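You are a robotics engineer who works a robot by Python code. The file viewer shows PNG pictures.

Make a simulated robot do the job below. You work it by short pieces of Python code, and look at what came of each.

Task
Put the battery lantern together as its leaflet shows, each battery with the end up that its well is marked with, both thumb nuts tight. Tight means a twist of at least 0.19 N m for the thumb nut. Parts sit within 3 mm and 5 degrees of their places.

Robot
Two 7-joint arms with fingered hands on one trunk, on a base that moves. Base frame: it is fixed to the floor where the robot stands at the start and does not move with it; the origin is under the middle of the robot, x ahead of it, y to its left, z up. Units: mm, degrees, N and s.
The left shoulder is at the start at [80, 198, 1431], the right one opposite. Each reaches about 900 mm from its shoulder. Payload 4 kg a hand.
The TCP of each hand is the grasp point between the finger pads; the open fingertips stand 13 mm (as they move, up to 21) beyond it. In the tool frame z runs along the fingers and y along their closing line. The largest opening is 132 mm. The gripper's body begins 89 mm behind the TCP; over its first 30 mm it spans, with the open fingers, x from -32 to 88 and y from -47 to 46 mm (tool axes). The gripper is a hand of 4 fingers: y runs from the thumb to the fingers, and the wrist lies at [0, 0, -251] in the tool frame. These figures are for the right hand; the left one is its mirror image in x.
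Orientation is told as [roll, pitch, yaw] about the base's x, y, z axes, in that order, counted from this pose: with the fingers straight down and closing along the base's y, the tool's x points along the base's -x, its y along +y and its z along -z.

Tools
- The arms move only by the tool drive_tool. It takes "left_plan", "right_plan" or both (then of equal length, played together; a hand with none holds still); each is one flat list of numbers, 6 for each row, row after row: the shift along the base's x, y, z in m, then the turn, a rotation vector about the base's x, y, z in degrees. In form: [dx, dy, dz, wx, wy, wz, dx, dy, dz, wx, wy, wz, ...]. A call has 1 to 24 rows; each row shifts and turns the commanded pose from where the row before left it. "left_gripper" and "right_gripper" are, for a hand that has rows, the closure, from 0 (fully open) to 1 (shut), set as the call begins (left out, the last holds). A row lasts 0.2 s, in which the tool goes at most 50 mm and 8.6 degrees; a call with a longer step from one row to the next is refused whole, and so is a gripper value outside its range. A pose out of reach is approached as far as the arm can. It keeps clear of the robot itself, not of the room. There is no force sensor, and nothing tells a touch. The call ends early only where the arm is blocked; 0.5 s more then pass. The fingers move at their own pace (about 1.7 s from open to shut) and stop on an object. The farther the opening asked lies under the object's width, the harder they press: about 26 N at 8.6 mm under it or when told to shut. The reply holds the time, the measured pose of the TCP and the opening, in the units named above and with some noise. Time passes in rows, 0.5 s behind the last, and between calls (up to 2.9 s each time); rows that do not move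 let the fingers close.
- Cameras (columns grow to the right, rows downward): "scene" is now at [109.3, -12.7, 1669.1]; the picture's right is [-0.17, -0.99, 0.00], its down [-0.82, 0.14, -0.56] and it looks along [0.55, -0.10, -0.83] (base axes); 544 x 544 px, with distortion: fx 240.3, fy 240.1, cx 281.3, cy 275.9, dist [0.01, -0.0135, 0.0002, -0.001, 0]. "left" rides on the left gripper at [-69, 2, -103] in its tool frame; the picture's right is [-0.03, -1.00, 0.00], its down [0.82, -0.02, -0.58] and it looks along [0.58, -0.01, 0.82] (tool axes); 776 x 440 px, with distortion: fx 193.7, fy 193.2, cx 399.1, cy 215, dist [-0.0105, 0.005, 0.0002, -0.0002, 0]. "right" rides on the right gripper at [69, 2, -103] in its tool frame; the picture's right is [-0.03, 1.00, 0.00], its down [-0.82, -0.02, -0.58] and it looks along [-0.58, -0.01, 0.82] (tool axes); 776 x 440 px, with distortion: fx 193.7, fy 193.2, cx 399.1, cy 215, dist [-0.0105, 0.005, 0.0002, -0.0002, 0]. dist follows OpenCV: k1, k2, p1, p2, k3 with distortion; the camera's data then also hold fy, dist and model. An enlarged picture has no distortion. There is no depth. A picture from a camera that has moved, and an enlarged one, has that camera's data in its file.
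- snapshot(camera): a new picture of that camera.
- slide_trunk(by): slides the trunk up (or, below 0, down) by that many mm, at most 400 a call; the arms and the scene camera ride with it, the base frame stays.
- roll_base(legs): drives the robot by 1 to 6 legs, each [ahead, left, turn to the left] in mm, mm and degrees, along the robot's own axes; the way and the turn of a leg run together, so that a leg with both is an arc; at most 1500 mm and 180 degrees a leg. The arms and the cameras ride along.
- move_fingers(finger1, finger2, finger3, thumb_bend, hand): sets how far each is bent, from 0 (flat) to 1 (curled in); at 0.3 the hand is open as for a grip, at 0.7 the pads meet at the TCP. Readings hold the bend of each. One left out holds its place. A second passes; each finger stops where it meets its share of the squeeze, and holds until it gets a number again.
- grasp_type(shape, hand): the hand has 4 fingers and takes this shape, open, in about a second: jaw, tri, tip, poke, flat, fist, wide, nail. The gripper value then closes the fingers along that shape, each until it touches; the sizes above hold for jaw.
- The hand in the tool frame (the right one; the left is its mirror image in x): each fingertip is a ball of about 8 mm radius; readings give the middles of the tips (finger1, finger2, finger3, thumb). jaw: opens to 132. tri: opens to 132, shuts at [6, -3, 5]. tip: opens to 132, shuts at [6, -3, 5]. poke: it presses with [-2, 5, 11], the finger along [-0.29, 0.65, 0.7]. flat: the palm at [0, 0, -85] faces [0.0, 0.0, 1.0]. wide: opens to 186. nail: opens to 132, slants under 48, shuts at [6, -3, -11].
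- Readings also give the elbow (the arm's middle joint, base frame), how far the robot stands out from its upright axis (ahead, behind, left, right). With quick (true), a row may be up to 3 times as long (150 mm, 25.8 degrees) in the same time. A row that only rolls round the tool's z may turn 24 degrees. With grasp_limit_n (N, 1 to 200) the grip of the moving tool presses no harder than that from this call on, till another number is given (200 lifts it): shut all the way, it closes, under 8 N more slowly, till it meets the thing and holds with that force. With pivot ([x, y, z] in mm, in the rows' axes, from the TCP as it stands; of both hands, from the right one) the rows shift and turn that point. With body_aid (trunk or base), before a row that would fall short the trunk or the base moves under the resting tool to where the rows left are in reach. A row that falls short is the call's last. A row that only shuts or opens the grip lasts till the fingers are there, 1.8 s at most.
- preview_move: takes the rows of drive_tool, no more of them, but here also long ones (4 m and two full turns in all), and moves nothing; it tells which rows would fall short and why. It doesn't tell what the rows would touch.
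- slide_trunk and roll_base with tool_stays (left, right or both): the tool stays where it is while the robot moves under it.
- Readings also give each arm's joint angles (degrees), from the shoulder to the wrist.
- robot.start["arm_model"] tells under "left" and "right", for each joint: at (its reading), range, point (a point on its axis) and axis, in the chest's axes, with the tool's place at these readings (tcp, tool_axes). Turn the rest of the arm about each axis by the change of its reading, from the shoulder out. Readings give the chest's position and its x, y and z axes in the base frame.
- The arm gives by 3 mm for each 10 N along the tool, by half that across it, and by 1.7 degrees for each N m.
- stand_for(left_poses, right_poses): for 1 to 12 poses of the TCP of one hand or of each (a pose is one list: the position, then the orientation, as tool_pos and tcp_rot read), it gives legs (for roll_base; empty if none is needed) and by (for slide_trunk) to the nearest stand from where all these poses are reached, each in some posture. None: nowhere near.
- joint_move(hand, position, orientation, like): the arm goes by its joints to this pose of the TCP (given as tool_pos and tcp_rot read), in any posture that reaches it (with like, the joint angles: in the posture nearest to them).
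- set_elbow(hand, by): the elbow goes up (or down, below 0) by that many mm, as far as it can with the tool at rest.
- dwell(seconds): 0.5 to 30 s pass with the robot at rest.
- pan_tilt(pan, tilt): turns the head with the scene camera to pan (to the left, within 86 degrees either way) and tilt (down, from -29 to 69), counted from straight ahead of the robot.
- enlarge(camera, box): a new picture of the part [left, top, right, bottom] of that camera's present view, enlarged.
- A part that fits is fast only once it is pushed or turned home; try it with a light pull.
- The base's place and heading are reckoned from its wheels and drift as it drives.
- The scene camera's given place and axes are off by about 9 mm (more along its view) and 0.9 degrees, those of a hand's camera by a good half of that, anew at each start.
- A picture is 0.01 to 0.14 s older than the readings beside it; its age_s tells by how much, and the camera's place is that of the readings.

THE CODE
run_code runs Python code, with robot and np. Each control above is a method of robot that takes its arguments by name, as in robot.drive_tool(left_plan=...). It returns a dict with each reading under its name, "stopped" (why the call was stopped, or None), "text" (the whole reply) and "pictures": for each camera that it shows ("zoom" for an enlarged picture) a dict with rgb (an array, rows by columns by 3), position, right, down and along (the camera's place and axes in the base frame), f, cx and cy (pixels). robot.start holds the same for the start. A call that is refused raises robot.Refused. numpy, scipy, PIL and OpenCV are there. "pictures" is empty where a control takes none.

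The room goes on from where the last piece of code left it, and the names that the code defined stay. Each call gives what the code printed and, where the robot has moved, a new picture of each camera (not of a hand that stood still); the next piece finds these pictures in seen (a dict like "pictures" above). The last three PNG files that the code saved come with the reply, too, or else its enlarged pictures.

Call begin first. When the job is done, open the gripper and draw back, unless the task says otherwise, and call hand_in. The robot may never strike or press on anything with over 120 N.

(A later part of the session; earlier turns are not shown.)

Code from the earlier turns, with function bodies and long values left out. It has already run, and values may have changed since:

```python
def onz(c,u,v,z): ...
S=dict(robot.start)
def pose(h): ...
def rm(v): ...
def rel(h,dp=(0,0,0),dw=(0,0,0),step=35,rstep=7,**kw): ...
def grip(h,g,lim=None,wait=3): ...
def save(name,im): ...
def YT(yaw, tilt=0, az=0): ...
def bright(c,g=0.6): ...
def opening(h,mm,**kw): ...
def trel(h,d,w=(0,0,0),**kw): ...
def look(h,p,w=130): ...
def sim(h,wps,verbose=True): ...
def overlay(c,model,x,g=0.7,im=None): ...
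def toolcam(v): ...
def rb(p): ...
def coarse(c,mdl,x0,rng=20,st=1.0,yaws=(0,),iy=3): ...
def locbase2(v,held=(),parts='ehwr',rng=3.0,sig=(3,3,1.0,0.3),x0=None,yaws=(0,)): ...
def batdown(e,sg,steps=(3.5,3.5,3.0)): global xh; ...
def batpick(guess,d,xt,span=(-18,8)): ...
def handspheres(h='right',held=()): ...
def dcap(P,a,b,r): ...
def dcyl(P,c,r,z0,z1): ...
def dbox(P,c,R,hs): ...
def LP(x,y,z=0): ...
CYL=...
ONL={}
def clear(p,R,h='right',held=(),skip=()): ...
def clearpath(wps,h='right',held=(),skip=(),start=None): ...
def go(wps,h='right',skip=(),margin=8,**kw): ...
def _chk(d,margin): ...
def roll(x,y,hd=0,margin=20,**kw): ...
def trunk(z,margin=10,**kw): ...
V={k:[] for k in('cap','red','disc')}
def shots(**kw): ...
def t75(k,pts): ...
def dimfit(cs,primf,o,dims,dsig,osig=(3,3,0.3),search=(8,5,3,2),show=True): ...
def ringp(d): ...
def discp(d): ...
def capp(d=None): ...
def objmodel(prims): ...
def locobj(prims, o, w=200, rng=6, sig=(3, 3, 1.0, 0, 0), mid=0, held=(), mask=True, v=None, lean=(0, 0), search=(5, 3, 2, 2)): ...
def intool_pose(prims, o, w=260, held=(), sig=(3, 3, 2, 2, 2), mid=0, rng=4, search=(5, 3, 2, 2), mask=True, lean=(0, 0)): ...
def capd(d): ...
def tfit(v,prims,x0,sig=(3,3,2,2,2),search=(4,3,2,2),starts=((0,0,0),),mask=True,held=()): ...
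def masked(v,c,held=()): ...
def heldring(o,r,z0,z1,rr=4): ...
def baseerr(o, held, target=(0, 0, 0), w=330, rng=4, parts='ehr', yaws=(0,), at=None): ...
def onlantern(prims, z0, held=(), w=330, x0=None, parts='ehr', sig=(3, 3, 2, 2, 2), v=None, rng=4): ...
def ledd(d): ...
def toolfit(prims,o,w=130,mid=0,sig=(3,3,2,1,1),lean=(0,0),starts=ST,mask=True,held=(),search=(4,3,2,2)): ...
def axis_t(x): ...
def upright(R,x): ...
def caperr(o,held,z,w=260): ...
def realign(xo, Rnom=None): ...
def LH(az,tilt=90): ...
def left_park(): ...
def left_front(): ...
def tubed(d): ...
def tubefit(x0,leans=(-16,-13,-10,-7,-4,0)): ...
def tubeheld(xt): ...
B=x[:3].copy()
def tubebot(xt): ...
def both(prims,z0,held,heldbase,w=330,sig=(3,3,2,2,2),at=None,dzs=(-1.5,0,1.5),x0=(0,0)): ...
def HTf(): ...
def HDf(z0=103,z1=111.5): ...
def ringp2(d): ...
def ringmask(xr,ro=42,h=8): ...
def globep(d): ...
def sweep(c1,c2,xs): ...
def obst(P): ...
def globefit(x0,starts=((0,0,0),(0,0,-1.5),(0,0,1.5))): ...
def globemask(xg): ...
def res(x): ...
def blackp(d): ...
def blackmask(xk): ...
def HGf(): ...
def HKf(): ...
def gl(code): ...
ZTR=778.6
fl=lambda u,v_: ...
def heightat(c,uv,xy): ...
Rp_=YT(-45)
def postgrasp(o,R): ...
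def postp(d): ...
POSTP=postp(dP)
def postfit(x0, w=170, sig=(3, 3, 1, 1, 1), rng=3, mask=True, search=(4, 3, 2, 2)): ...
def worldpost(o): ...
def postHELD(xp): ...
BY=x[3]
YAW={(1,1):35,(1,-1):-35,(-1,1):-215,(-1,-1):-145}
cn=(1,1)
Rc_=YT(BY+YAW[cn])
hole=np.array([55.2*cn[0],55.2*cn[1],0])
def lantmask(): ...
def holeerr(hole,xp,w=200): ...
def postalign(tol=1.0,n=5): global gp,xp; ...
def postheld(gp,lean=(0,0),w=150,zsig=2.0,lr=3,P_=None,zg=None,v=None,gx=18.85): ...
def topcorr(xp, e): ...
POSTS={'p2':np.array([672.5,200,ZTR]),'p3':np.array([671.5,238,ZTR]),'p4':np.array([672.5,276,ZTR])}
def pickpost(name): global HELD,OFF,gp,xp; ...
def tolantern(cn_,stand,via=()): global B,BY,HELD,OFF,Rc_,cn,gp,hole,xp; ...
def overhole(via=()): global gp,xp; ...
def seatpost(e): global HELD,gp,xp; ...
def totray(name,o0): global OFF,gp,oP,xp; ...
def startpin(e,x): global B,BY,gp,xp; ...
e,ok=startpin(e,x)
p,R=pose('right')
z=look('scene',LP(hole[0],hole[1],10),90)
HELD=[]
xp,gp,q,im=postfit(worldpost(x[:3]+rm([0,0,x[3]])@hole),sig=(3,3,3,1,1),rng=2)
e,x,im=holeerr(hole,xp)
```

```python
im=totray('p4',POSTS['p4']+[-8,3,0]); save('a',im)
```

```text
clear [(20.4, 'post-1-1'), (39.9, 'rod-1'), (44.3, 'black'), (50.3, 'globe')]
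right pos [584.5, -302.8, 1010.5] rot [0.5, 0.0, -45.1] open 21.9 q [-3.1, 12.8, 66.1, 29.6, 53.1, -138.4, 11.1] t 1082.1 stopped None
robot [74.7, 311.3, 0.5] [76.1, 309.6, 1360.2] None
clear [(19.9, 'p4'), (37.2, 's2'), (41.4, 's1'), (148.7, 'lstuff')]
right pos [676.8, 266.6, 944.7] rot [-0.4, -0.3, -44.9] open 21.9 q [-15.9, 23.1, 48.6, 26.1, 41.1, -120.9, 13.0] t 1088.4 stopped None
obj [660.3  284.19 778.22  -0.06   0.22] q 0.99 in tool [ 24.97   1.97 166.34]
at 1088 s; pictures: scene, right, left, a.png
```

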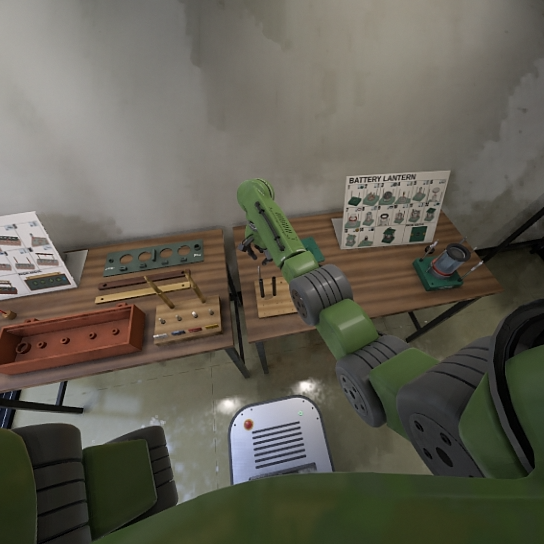

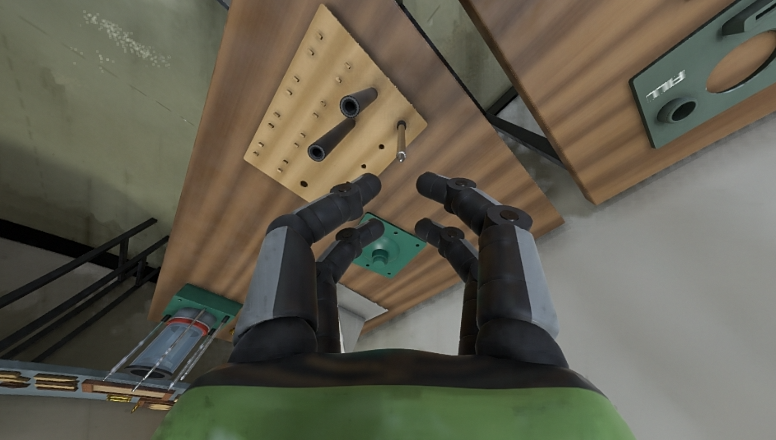

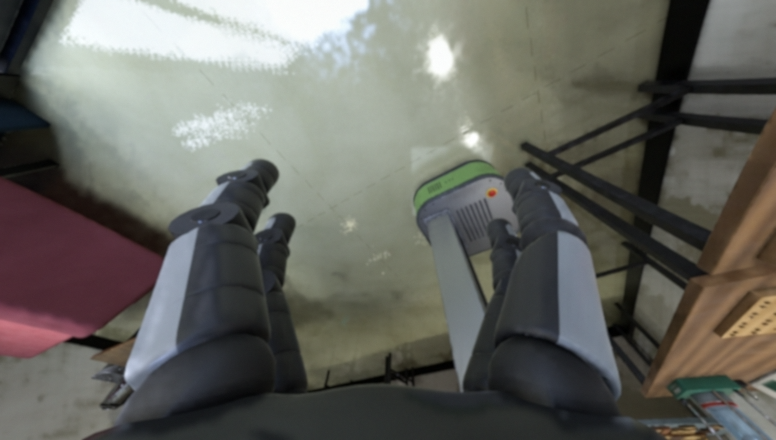

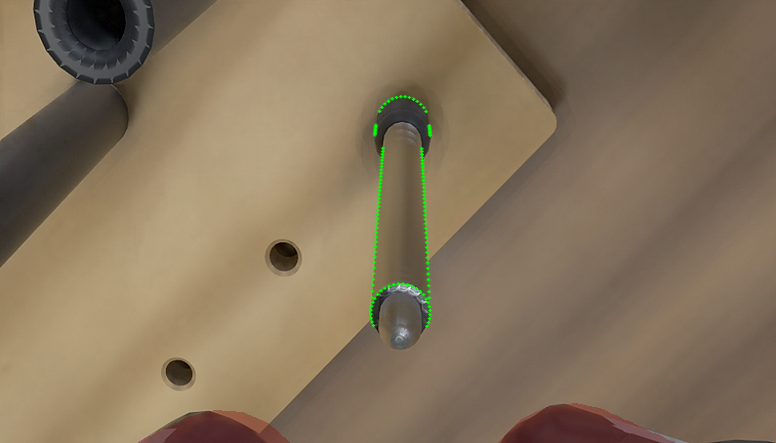

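```python
V['sl']=[]; shots(sl=([615,265,850],170))
im=pickpost('p4'); save('a',im)
shots(sl=([615,265,850],190)); save('b',bright(V['sl'][0],0.7)); save('c',bright(V['sl'][1],0.7))
```

```text
OFF [-14.7   17.19   0.  ]
clear [(14.5, 's1'), (21.2, 's2'), (101.9, 'tray'), (119.1, 'table')]
right pos [671.8, 271.4, 896.5] rot [0.4, 0.0, -45.1] open 21.9 q [-16.3, 22.1, 42.9, 27.6, 37.0, -112.5, 8.7] t 1091.2 stopped None
grip point [17.3   2.44  7.35] lean [0.13 0.36] foot [ 17.04   1.75 118.35] q 0.90
grip point [18.85  0.09  6.17] lean [0.2  0.24] foot [ 18.47  -0.38 117.17] q 0.90
open 12.6 tips [[17.4, 15.1, 5.0], [-18.1, 14.5, 6.0], [-17.9, -14.0, 5.0], [18.0, -14.9, 4.9]] [0.66, 0.66, 0.66, 0.66]
open 2.3 tips [[17.7, 10.0, 4.5], [-18.4, 5.5, 4.0], [-18.3, -6.0, 3.6], [17.7, -9.1, 5.3]] [0.69, 0.71, 0.71, 0.69]
grip point [18.85  0.05  5.53] lean [0.12 0.44] foot [ 18.63  -0.8  116.52] q 0.88
grip point [18.85  0.03  5.54] lean [0.09 0.93] foot [ 18.67  -1.77 116.52] q 0.87
[[17.7, 10.0, 4.5], [-18.4, 5.5, 4.0], [-18.3, -6.0, 3.6], [17.7, -9.1, 5.3]]
at 1098 s; pictures: scene, right, a.png, b.png, c.png
```

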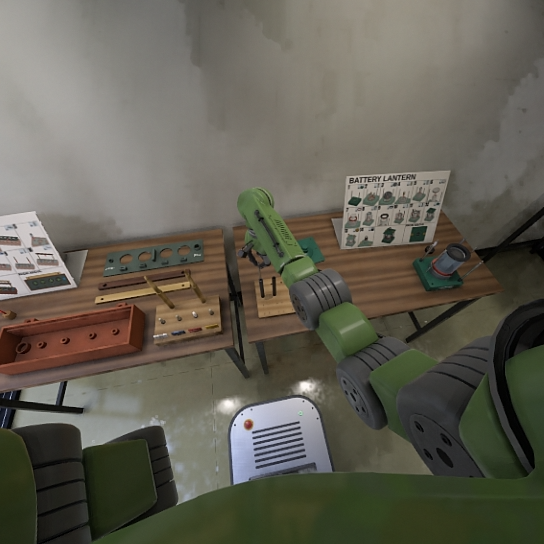

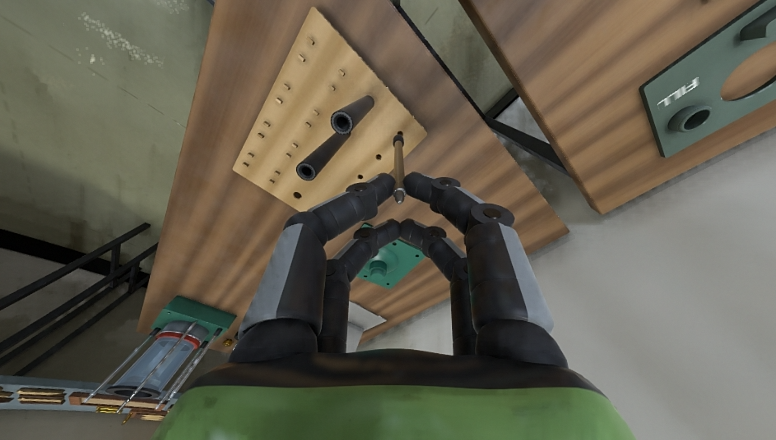

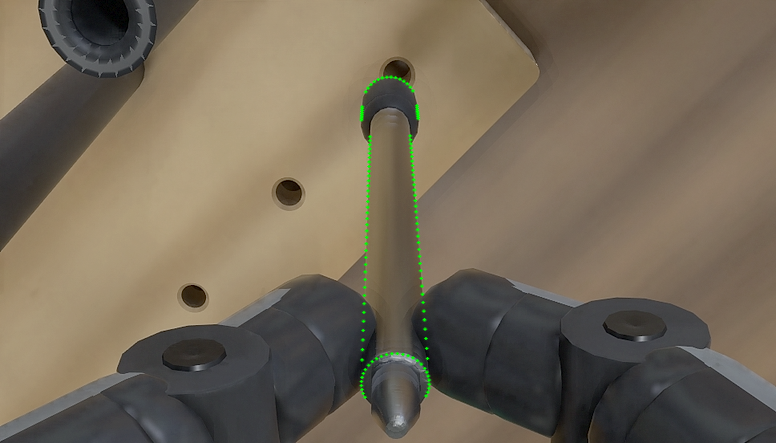

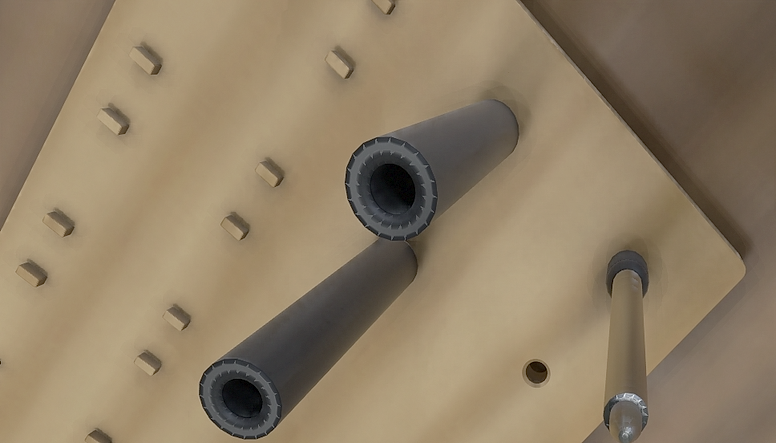

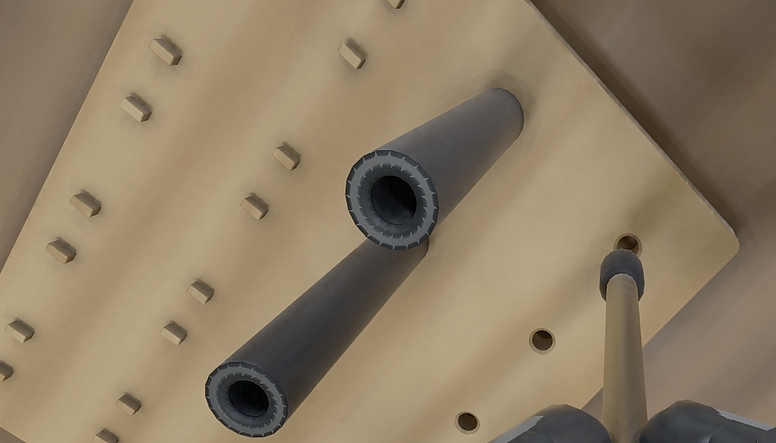

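```python
im=tolantern((-1,1),(-20,-130)); save('c',im)
p,R=pose('right'); pe=postgrasp(LP(hole[0]*1.15,hole[1]*1.15,175),Rc_)
e,x,im,im2=overhole(via=[(p+(pe-p)/3,YT(-103)),(p+(pe-p)*2/3,YT(-160))]); save('a',im); save('b',im2)
```

```text
clear [(17.2, 's1'), (32.6, 's2'), (35.2, 'table'), (126.9, 'top')]
right pos [657.5, 147.4, 1091.2] rot [0.2, 0.0, -45.1] open 2.5 q [-3.3, 14.3, 81.3, 17.7, 61.1, -148.8, 19.9] t 1101.5 stopped None
robot [-19.7, -131.3, 0.6] [-19.0, -133.5, 1366.1] None
base [ 593.75 -425.51  796.05   -2.29] 0.19318181818181818
{'dmin': 459, 'dmax': 501, 'J2min': -7, 'J6min': 119, 'J7': (28, 172), 'err': np.float64(29.5)}
clear [(20.0, 'base'), (29.8, 'cap'), (30.3, 'red'), (31.2, 'black')]
right hand would fall short: row 3, 4 (row 3: joint 3, 7 at its end (1 is at the shoulder); short by 6.0 mm and 14.0 degrees; another posture of the arm reaches the last pose; with body_aid the robot looks for a place from which the rows are in reach)
right fingertips at the last pose, as now bent (base frame): [[535.0, -379.0, 942.0], [509.0, -354.0, 943.0], [516.0, -345.0, 943.0], [547.0, -364.0, 942.0]]
Traceback (most recent call last):
  File "code204", line 14, in overhole
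    print(sim('right',wps,False)); go(wps,rstep=6,fix=1)
                                   ~~^^^^^^^^^^^^^^^^^^^
  File "code83", line 55, in go
    return path(h,wps,**kw)
  File "code50", line 21, in path
    return _path(h,wps,**kw)
  File "code15", line 8, in path
    if 'every row' not in t: print(t); raise Exception('not in reach')
                                       ^^^^^^^^^^^^^^^^^^^^^^^^^^^^^^^
Exception: not in reach
at 1105 s; pictures: scene, right, left, c.png
```

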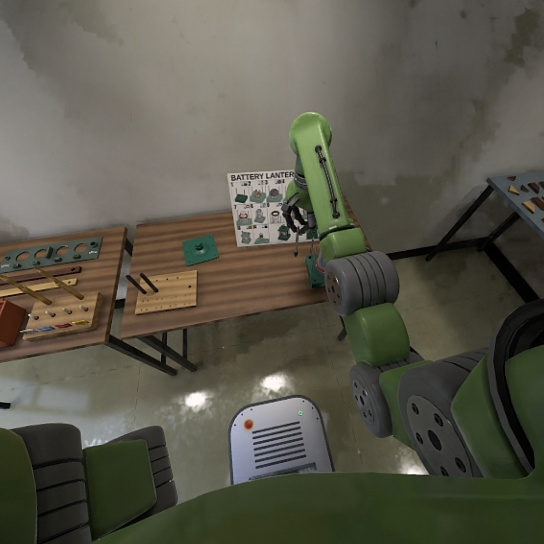

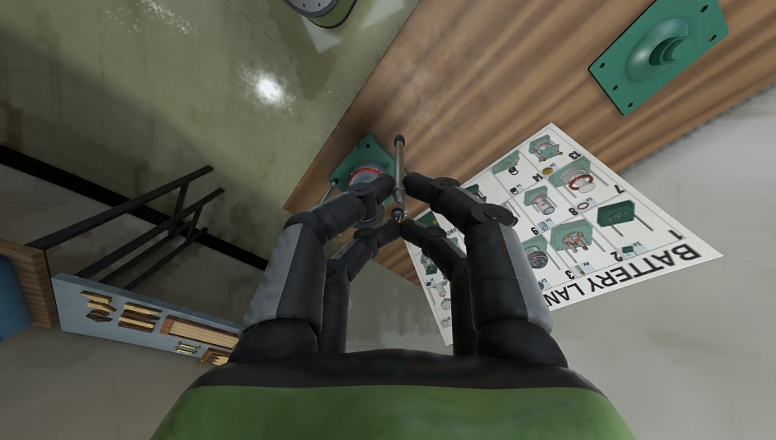

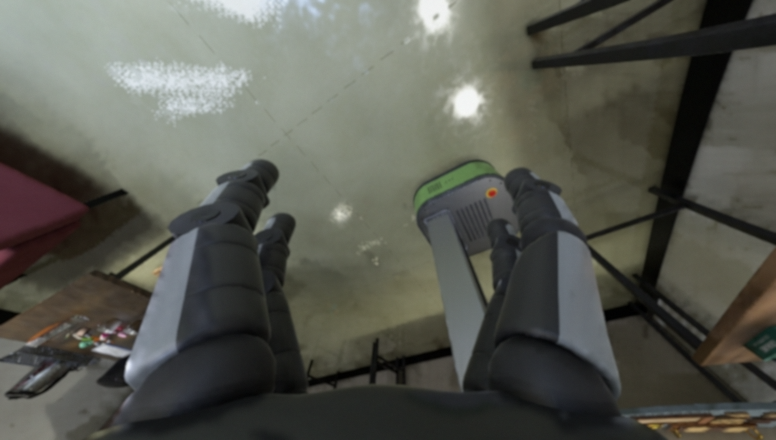

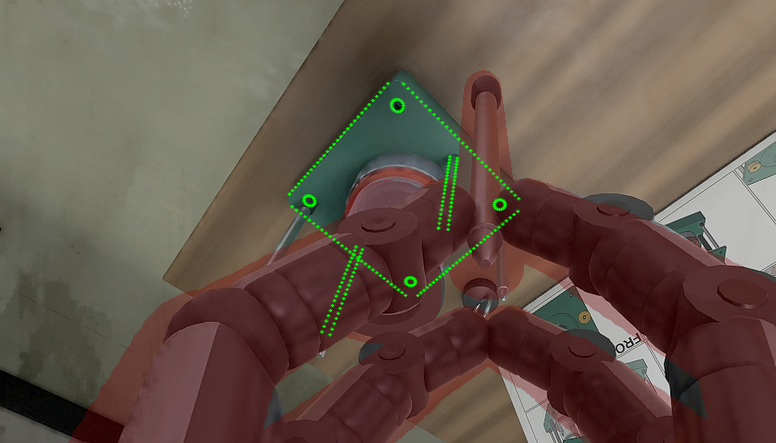

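```python
roll(-10,-20)
go([([560,-290,1050],YT(-100))])
v=look('right',B+[0,0,30],280); a=axis_t(xp)
x,q,c,mdl=locbase2(v,HGf()+HKf()+[('cyl',xp[:3],xp[:3]+a*135,6.5)],parts='ehr',rng=16,yaws=(-1.5,0,1.5),sig=(3,3,1.5,0.5)); print('base',x,q); save('a',overlay(c,mdl,x))
```

```text
robot [-17.0, -15.4, 1.0] [-10.4, -14.6, 1366.8] None
clear [(98.7, 'rod+1'), (117.1, 'black'), (121.4, 'globe'), (130.5, 'post11')]
right pos [559.4, -292.0, 1049.9] rot [-0.1, -0.4, -99.9] open 2.5 q [9.9, 9.6, 84.8, 13.1, 51.8, -137.3, 52.7] t 1109.5 stopped None
base [ 594.7  -425.2   796.1    -2.75] 0.19318181818181818
at 1109 s; pictures: scene, right, left, a.png
```

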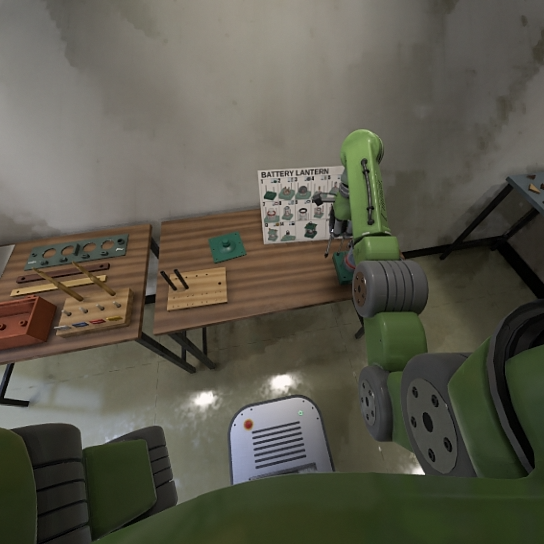

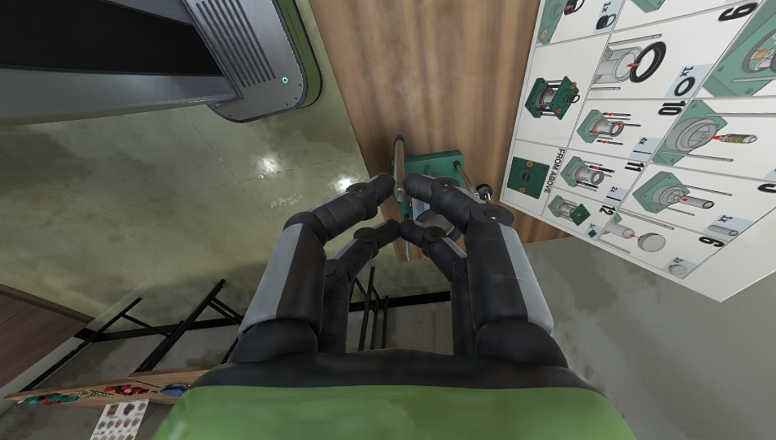

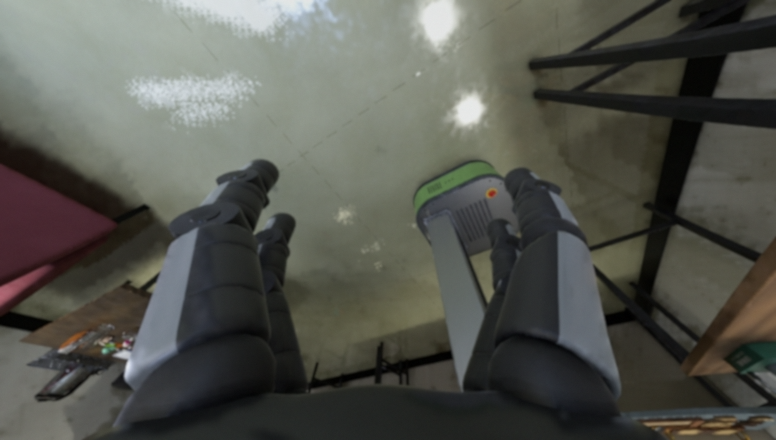

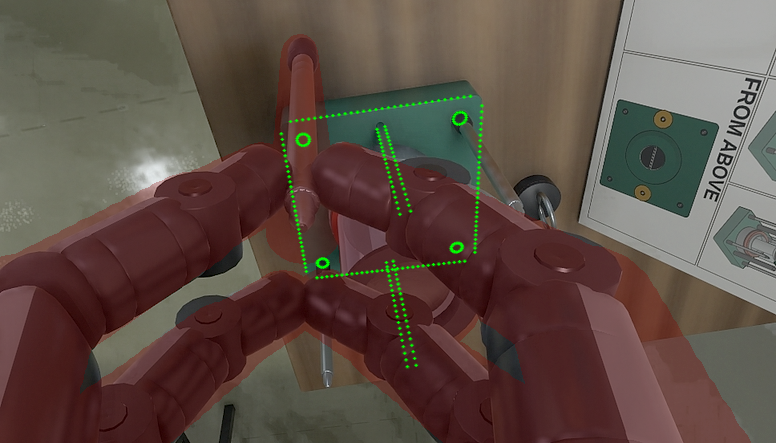

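```python
B[:2]=x[:2]; BY=x[3]; YAW[(-1,1)]=-208; Rc_=YT(BY+YAW[cn])
wps=[([545,-300,1015],YT(-155)),(postgrasp(LP(-75,85,70),Rc_),Rc_),(postgrasp(LP(hole[0],hole[1],34),Rc_),Rc_)]
print(sim('right',wps,False)); go(wps,rstep=6,fix=1)
xp,gp,q,im=postheld(gp,xp[3:],lr=2); e,x,im2=holeerr(hole,xp); save('a',im); save('b',im2)
```

```text
{'dmin': 470, 'dmax': 506, 'J2min': -8, 'J6min': 116, 'J7': (60, 149), 'err': np.float64(0.0)}
clear [(20.0, 'base'), (30.0, 'cap'), (30.5, 'red'), (31.4, 'black')]
right pos [525.4, -357.6, 946.9] rot [-0.1, -0.1, 149.3] open 2.5 q [18.5, -0.6, 77.9, 22.4, 43.4, -123.9, 146.2] t 1117.9 stopped None
grip point [18.85 -0.1   5.56] lean [-0.22 -0.12] foot [ 19.28   0.14 116.55] q 0.91
base [ 595.55 -425.53  796.43   -2.81] q 0.27 pin->hole [  1.27  -0.4  -22.88] axis [-0.  0.  1.]
at 1118 s; pictures: scene, right, a.png, b.png
```

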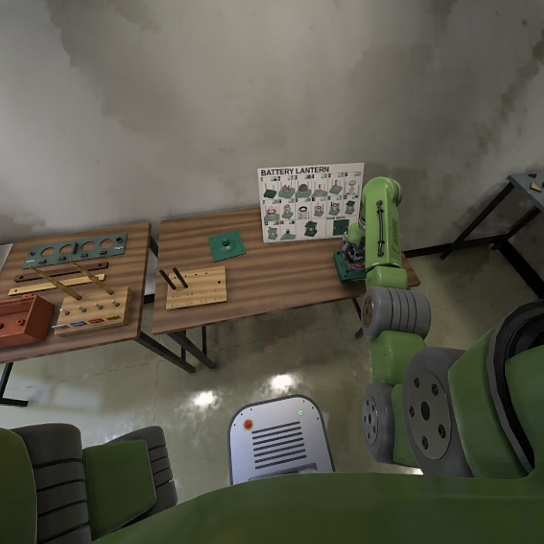

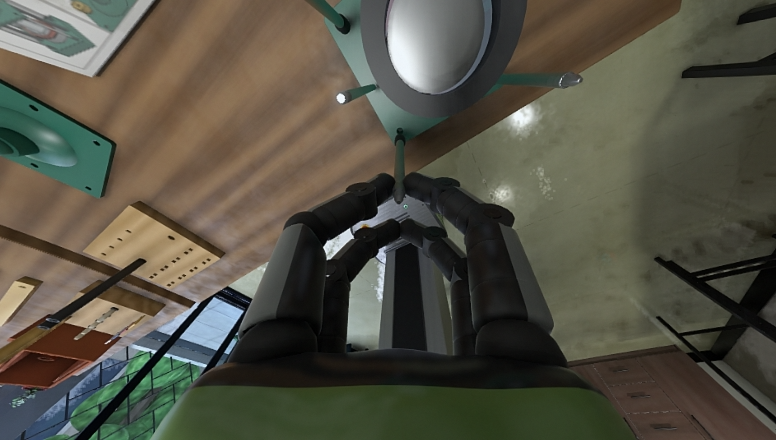

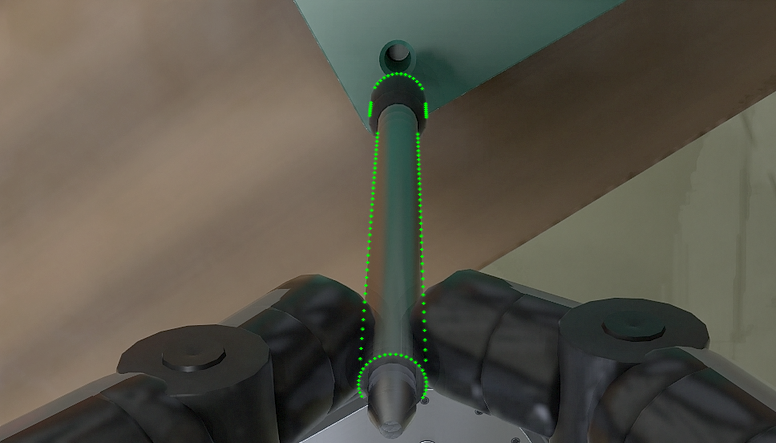

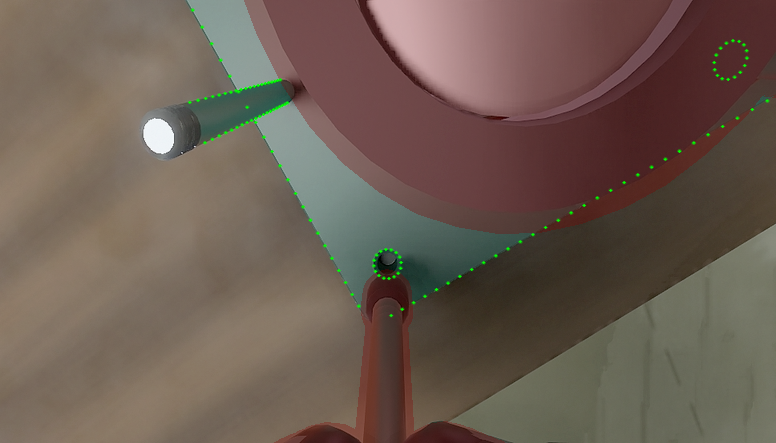

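```python
e,ok=startpin(e,x); print(ok)
if ok: e=seatpost(e)
```

```text
grip point [18.85 -0.1   5.54] lean [ 0.16 -0.05] foot [ 18.54  -0.01 116.53] q 0.88
base [ 595.11 -425.82  795.07   -2.77] q 0.23 pin->hole [ 1.4  -0.26 -7.96] axis [ 0. -0.  1.]
grip point [18.85 -0.1   5.63] lean [-0.35 -0.24] foot [ 19.52   0.37 116.63] q 0.85
base [ 596.64 -425.42  795.66   -2.76] q 0.22 pin->hole [-0.29  0.32 -6.87] axis [-0.  0.  1.]
grip point [18.85 -0.1   5.58] lean [-0.19  0.05] foot [ 19.23  -0.19 116.58] q 0.88
base [ 596.46 -426.31  795.76   -2.83] q 0.19 pin->hole [-0.34  0.5   2.18] axis [-0. -0.  1.]
top [-0.    0.67]
True
grip point [18.85 -0.28  4.42] lean [ 0.35 -0.08] foot [ 18.18  -0.12 115.42] q 0.88
base [ 596.09 -426.88  795.18   -2.83] q 0.18 pin->hole [-0.43  0.28  9.31] axis [ 0. -0.  1.]
top [-0.5   0.36]
open 21.8 tips [[18.1, 18.6, 4.5], [-18.6, 19.3, 5.5], [-18.0, -19.4, 5.4], [18.6, -19.5, 4.9]] [0.63, 0.63, 0.64, 0.63]
grip point [18.85 -0.04  3.5 ] lean [-0.13 -0.1 ] foot [ 19.1    0.15 114.5 ] q 0.92
base [ 595.62 -425.39  795.8    -2.81] q 0.20 pin->hole [-0.2   0.14 10.8 ] axis [-0.  0.  1.]
top [0.04 0.  ]
at 1127 s; pictures: scene, right, b.png, a.png
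```

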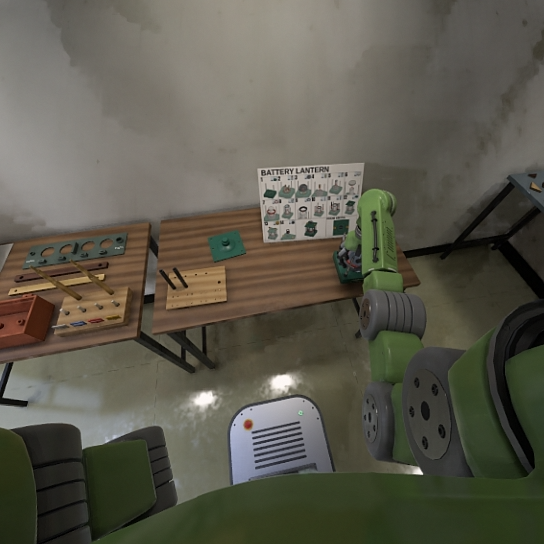

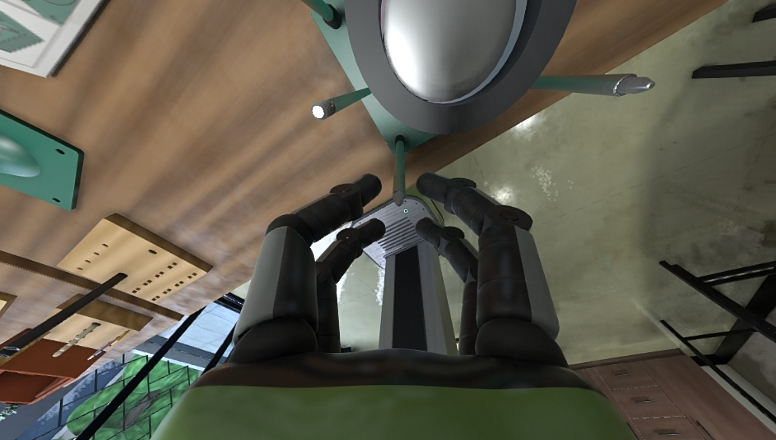

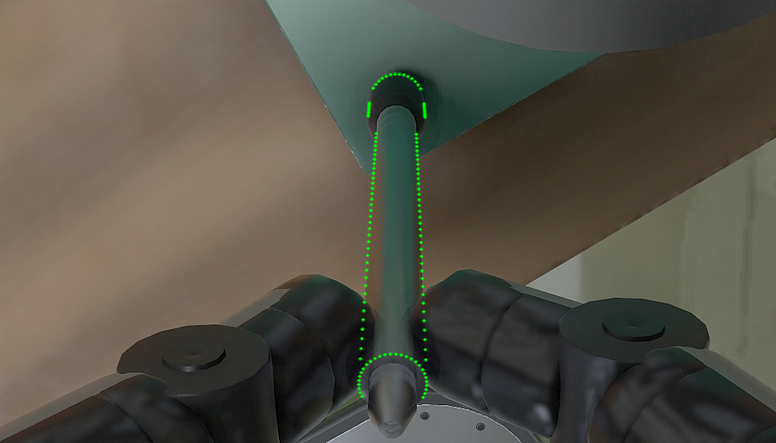

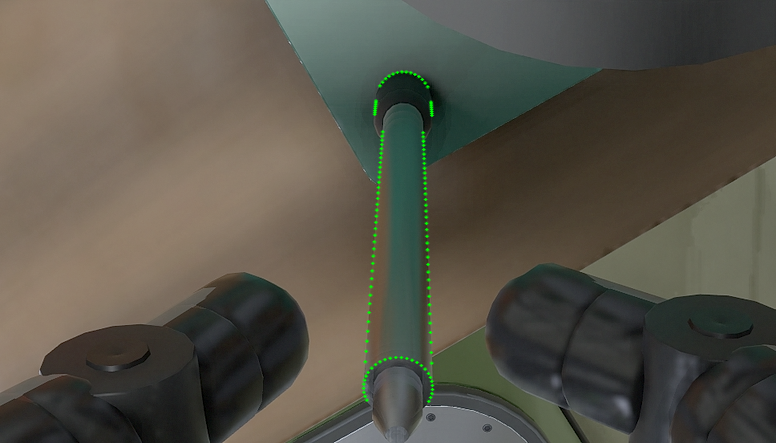

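```python
rel('right',[0,0,45],step=12)
p,R=pose('right')
go([(p+[0,0,30],R),([550,-290,990],YT(-150)),([570,-250,950],YT(-100,15,-100)),([585,-250,862],YT(-88,34,-88))],rstep=8)
opening('right',110)
v=look('right',LP(0,0,70),300); print(v['position']); save('a',bright(v,0.7)[::-1,::-1])
v=look('right',LP(0,0,120),190); save('b',bright(v,0.7)[::-1,::-1]); vs=v
```

```text
clear [(22.2, 'post-11'), (41.8, 'rod+1'), (43.0, 'black'), (49.0, 'globe')]
right pos [584.6, -251.6, 861.9] rot [0.1, -34.1, -88.0] open 21.8 q [-10.6, 19.9, 36.9, 29.2, 3.0, -112.0, 46.7] t 1135.4 stopped None
open 109.6 tips [[18.2, 62.9, 6.7], [-17.9, 63.5, 5.1], [-18.5, -62.4, 5.1], [19.7, -63.4, 6.4]] [0.37, 0.37, 0.37, 0.37]
[ 583.3 -135.2  907.9]
at 1138 s; pictures: scene, right, a.png, b.png
```

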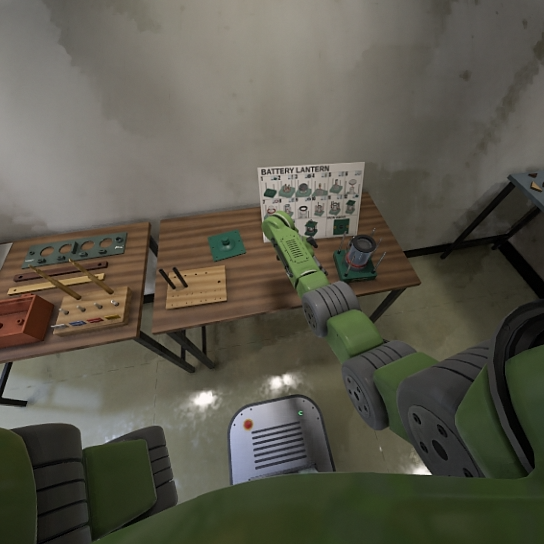

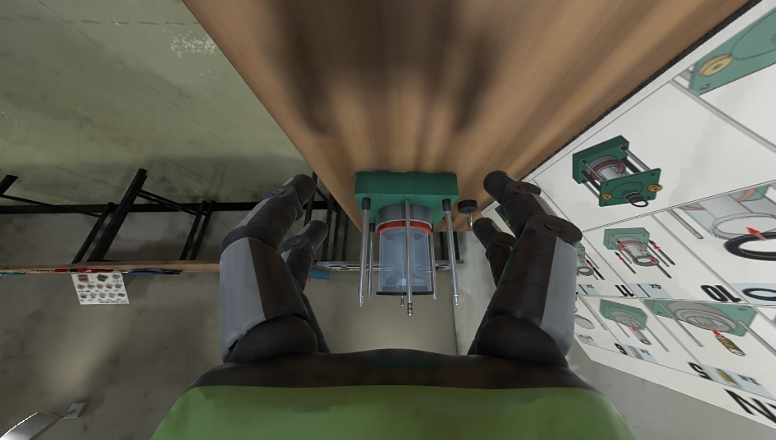

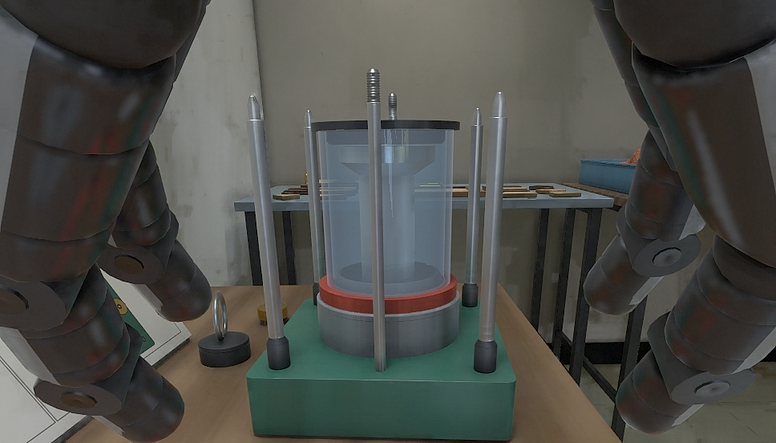

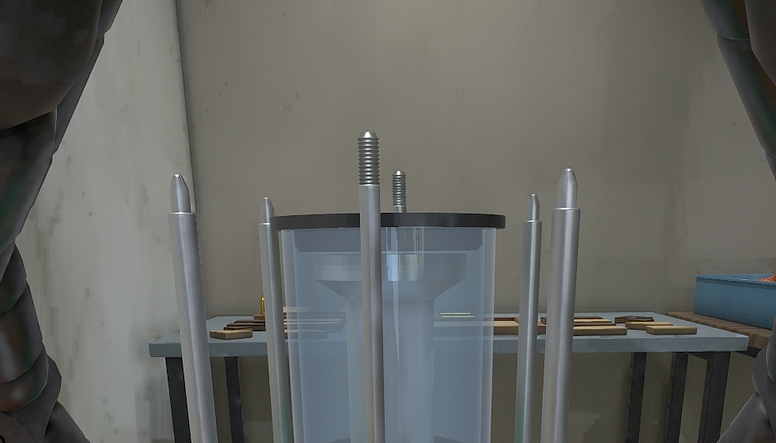

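```python
c=toolcam(vs); fl=lambda u,v_:(775-u,442-v_)
for n,uv,xy in[('rod top',(368,131),(0,58.16)),('thread start',(369,185),(0,58.16)),('post FL top',(178,174),(55.2,55.2)),('FL shoulder',(181,213),(55.2,55.2)),('NL top',(568,168),(-55.2,55.2)),('NL sh',(566,209),(-55.2,55.2)),('FR top',(267,196),(55.2,-55.2)),('NR top',(534,194),(-55.2,-55.2)),('FR sh',(268,223),(55.2,-55.2)),('NR sh',(533,222),(-55.2,-55.2)),('ring',(505,216),(-41,0))]:
    print(n,heightat(c,fl(*uv),LP(*xy,0)[:2])-LP(*xy,0))
opening('right',28)
go([([580,-230,950],YT(-88,15,-88)),([580,-190,1010],YT(-45))])
roll(40,330); OFF=np.array([-14.7,17.2,0])
SL={'s1':np.array([613.3,245,ZTR]),'s2':np.array([614.3,289,ZTR])}
g=postgrasp(SL['s1'],Rp_)
go([(g+[0,0,70],Rp_),(g+[0,0,45],Rp_)],fix=1)
shots(sl=(SL['s1']+[0,0,70],150)); save('c',bright(V['sl'][-1],0.7))
```

```text
rod top [ -1.62  -0.1  142.71]
thread start [ -1.52  -0.09 129.27]
post FL top [ -1.8   -0.51 133.09]
FL shoulder [ -1.54  -0.44 122.82]
NL top [ -1.21   0.2  133.02]
NL sh [ -1.28   0.22 122.59]
FR top [ -1.53  -0.28 133.62]
NR top [ -1.22   0.16 132.98]
FR sh [ -1.2   -0.22 123.21]
NR sh [ -1.28   0.17 122.41]
ring [ -1.25   0.12 122.9 ]
open 26.5 tips [[18.3, 22.2, 4.7], [-18.2, 22.5, 6.7], [-18.7, -21.3, 6.0], [19.1, -21.9, 6.3]] [0.62, 0.62, 0.62, 0.62]
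clear [(85.1, 'table'), (88.6, 'post-11'), (88.9, 'rod+1'), (102.7, 'post11')]
right pos [580.2, -187.0, 1011.1] rot [-0.2, 0.0, -45.1] open 26.5 q [-2.1, 12.6, 66.9, 29.8, 54.4, -140.7, 12.5] t 1144.9 stopped None
robot [36.5, 324.4, 0.8] [38.9, 328.9, 1354.9] None
clear [(26.7, 's1'), (33.7, 's2'), (146.6, 'tray'), (157.7, 'top')]
right pos [626.4, 232.3, 940.7] rot [0.3, -0.1, -45.3] open 26.5 q [-10.5, 13.0, 57.2, 30.7, 44.2, -125.3, 10.7] t 1151.2 stopped None
at 1151 s; pictures: scene, right, left, c.png
```

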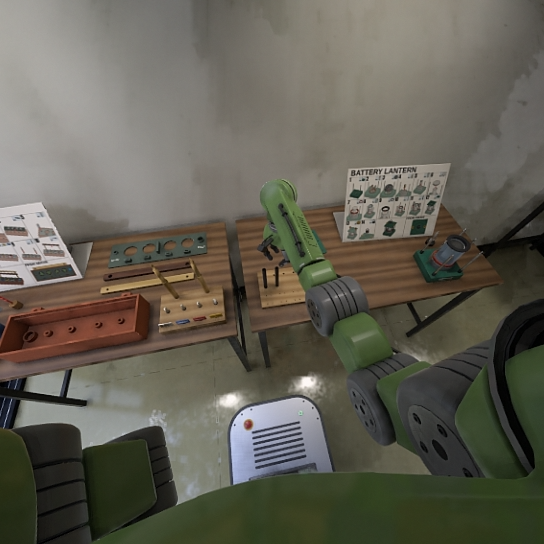

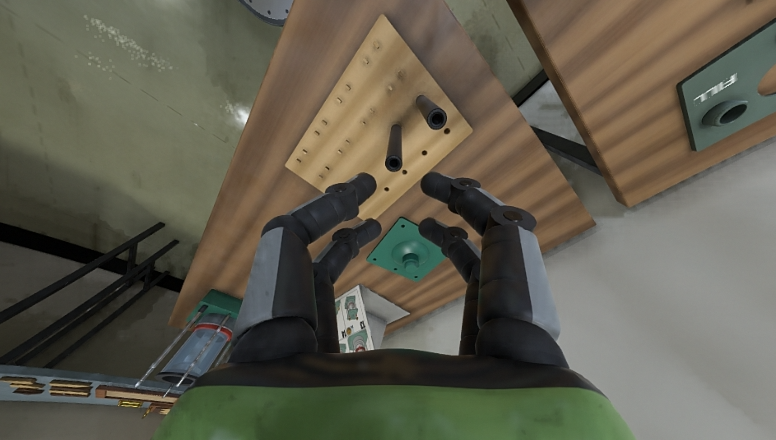

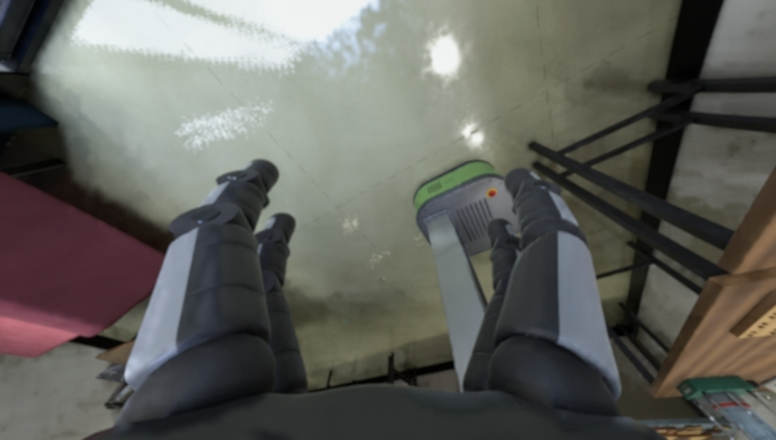

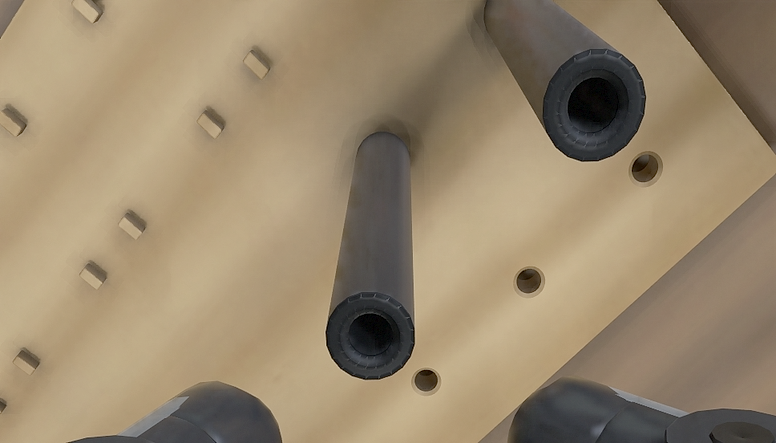

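```python
c=masked(V['sl'][-1],toolcam(V['sl'][-1]))
o=onz(c,384,158,ZTR); print(o, heightat(c,(370,335),o[:2])-o)
def sleevep(d):
    ro,ri,L=d
    return [('s',4,L-6,ro,40),('c',0,ro-0.1,-55,55,16),('c',L-0.8,ro,55,305,40),('c',L-1.2,ri,-100,100,20)]
mdl=objmodel(sleevep([6.5,3.4,122.5])); x=coarse(c,mdl,np.r_[o,0,0],3,0.3)
oS,dS,ims=dimfit([c],sleevep,x[:3],[6.5,3.4,122.5],[0.5,0.4,1],osig=(3,3,0.3),search=(5,4,3,2)); save('a',ims[0])
```

```text
[609.21 244.06 778.6 ] [ -0.36  -0.29 122.13]
o [609.21 243.38 778.6 ] dims [  6.88   3.54 122.39] q 0.96
at 1151 s; pictures: a.png
```

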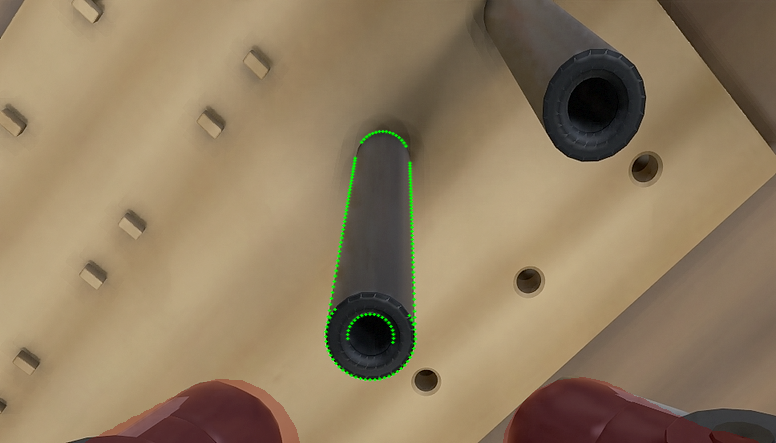

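```python
POSTP_post=POSTP; POSTP=sleevep([6.9,3.55,122.5]); ZG=113.
def picksleeve(name,oS):
    global xp,gp,HELD,OFF
    OFF=np.r_[oS[:2]-np.array(CYL[name][0]),0]; print('OFF',OFF)
    g=postgrasp(np.r_[oS[:2],ZTR-0.3],Rp_)
    go([(g+[0,0,28],Rp_),(g,Rp_)],skip=[name],fix=1,step=12,margin=6)
    for i in range(3):
        xp,gp,q,im=postfit(worldpost(np.r_[oS[:2],ZTR-0.3]) if i==0 else xp,sig=(3,3,0.7,1,1))
        if q<0.6: return im
        d=gp-[18.8,0.2,5.5]
        if abs(d[0])<0.5 and abs(d[1])<0.8 and abs(d[2])<1.2: break
        trel('right',d*0.85); xp[:3]-=d*0.85
    opening('right',19,lim=6)
    grip('right',1.0,lim=6)
    xp,gp,q,im=postheld(gp,xp[3:],lr=1)
    rel('right',[0,0,8],step=4)
    xp,gp,q,im=postheld(gp,xp[3:],lr=1)
    rel('right',[0,0,22],step=5)
    xp,gp,q,im=postheld(gp,xp[3:],lr=2); print(S['right_fingertips'])
    return im
im=picksleeve('s1',oS); save('a',im)
z=look('scene',oS+[0,0,20],90); save('b',bright(z,0.7))
```

```text
OFF [-18.79  15.38   0.  ]
clear [(16.2, 's2'), (103.3, 'tray'), (120.5, 'table'), (128.9, 'top')]
right pos [620.8, 230.1, 896.7] rot [0.4, -0.1, -45.2] open 26.5 q [-10.4, 11.8, 52.1, 31.7, 39.3, -116.8, 5.6] t 1154.1 stopped None
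grip point [17.22  0.08  5.72] lean [-0.03  0.21] foot [ 17.28  -0.34 118.72] q 0.91
grip point [17.97  0.23  5.08] lean [-0.01  0.41] foot [ 17.99  -0.58 118.08] q 0.94
grip point [18.75  0.27  5.15] lean [0.   0.41] foot [ 18.74  -0.53 118.14] q 0.94
open 19.1 tips [[18.6, 16.5, 4.3], [-17.7, 17.5, 5.0], [-18.3, -16.4, 4.9], [18.8, -16.7, 5.1]] [0.64, 0.65, 0.64, 0.64]
open 7.8 tips [[17.8, 11.6, 4.8], [-18.0, 6.1, 4.9], [-18.5, -6.9, 4.3], [18.8, -12.8, 4.5]] [0.68, 0.71, 0.71, 0.66]
grip point [18.85 -0.35  4.19] lean [-0.06  0.08] foot [ 18.96  -0.51 117.19] q 0.48
grip point [18.85 -0.77  4.19] lean [-0.45  0.13] foot [ 19.74  -1.02 117.18] q 0.87
grip point [18.85 -0.78  4.02] lean [0.3  0.14] foot [ 18.27  -1.06 117.02] q 0.88
[[17.6, 13.2, 4.3], [-17.8, 5.7, 5.5], [-18.5, -6.9, 4.3], [18.8, -12.8, 4.5]]
at 1161 s; pictures: scene, right, a.png, b.png
```

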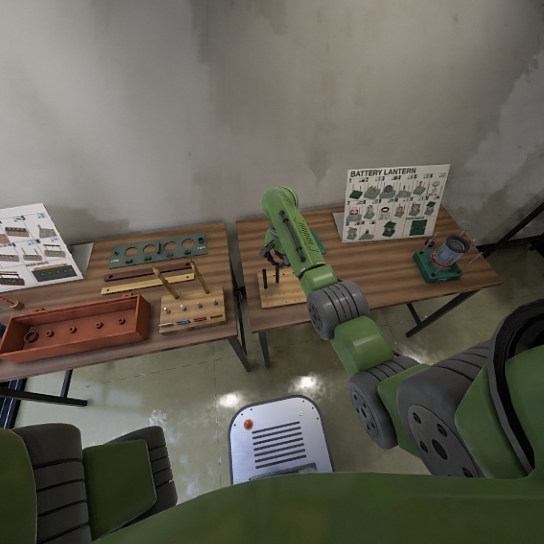

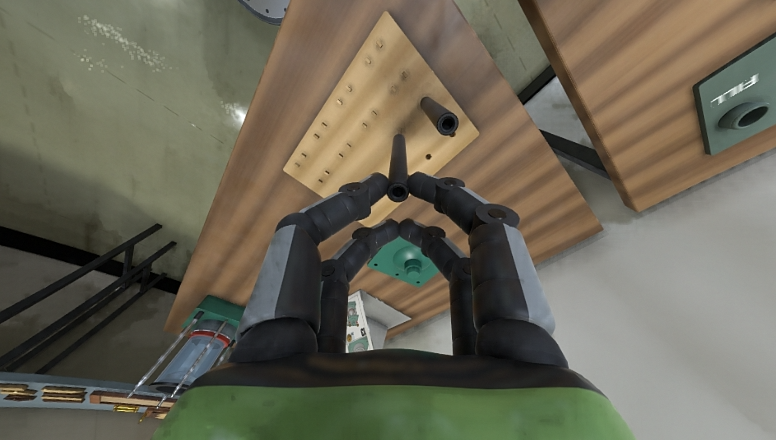

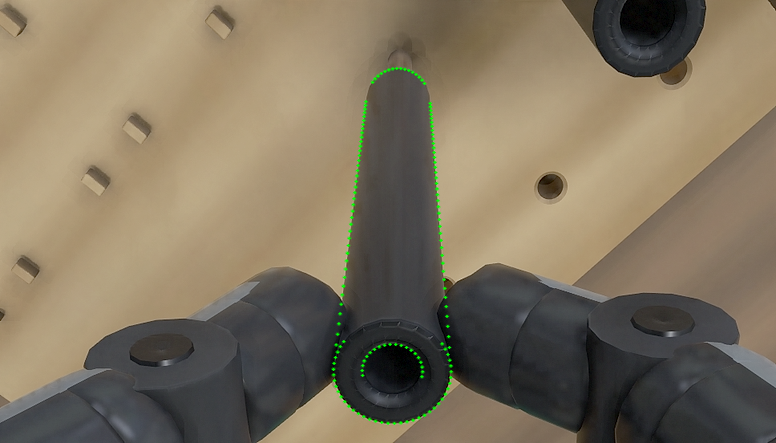

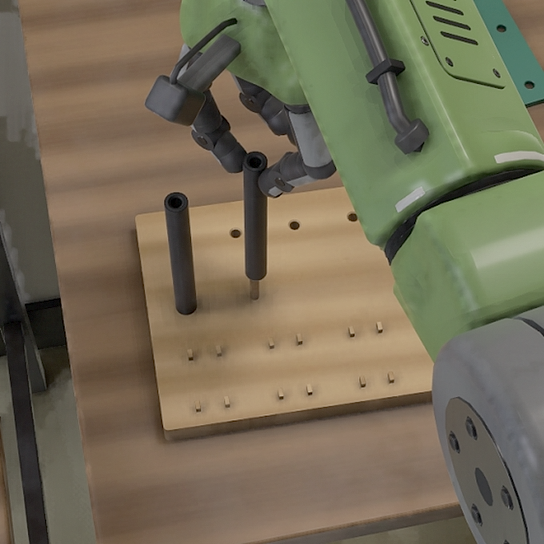

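```python
rel('right',[0,0,30],step=5)
xp,gp,q,im=postheld(gp,xp[3:],lr=2); save('a',im)
z=look('scene',oS+[0,0,20],90); save('b',bright(z,0.7))
```

```text
grip point [18.85 -0.76  3.98] lean [0.3  0.12] foot [ 18.25  -0.99 116.98] q 0.88
at 1163 s; pictures: scene, right, a.png, b.png
```

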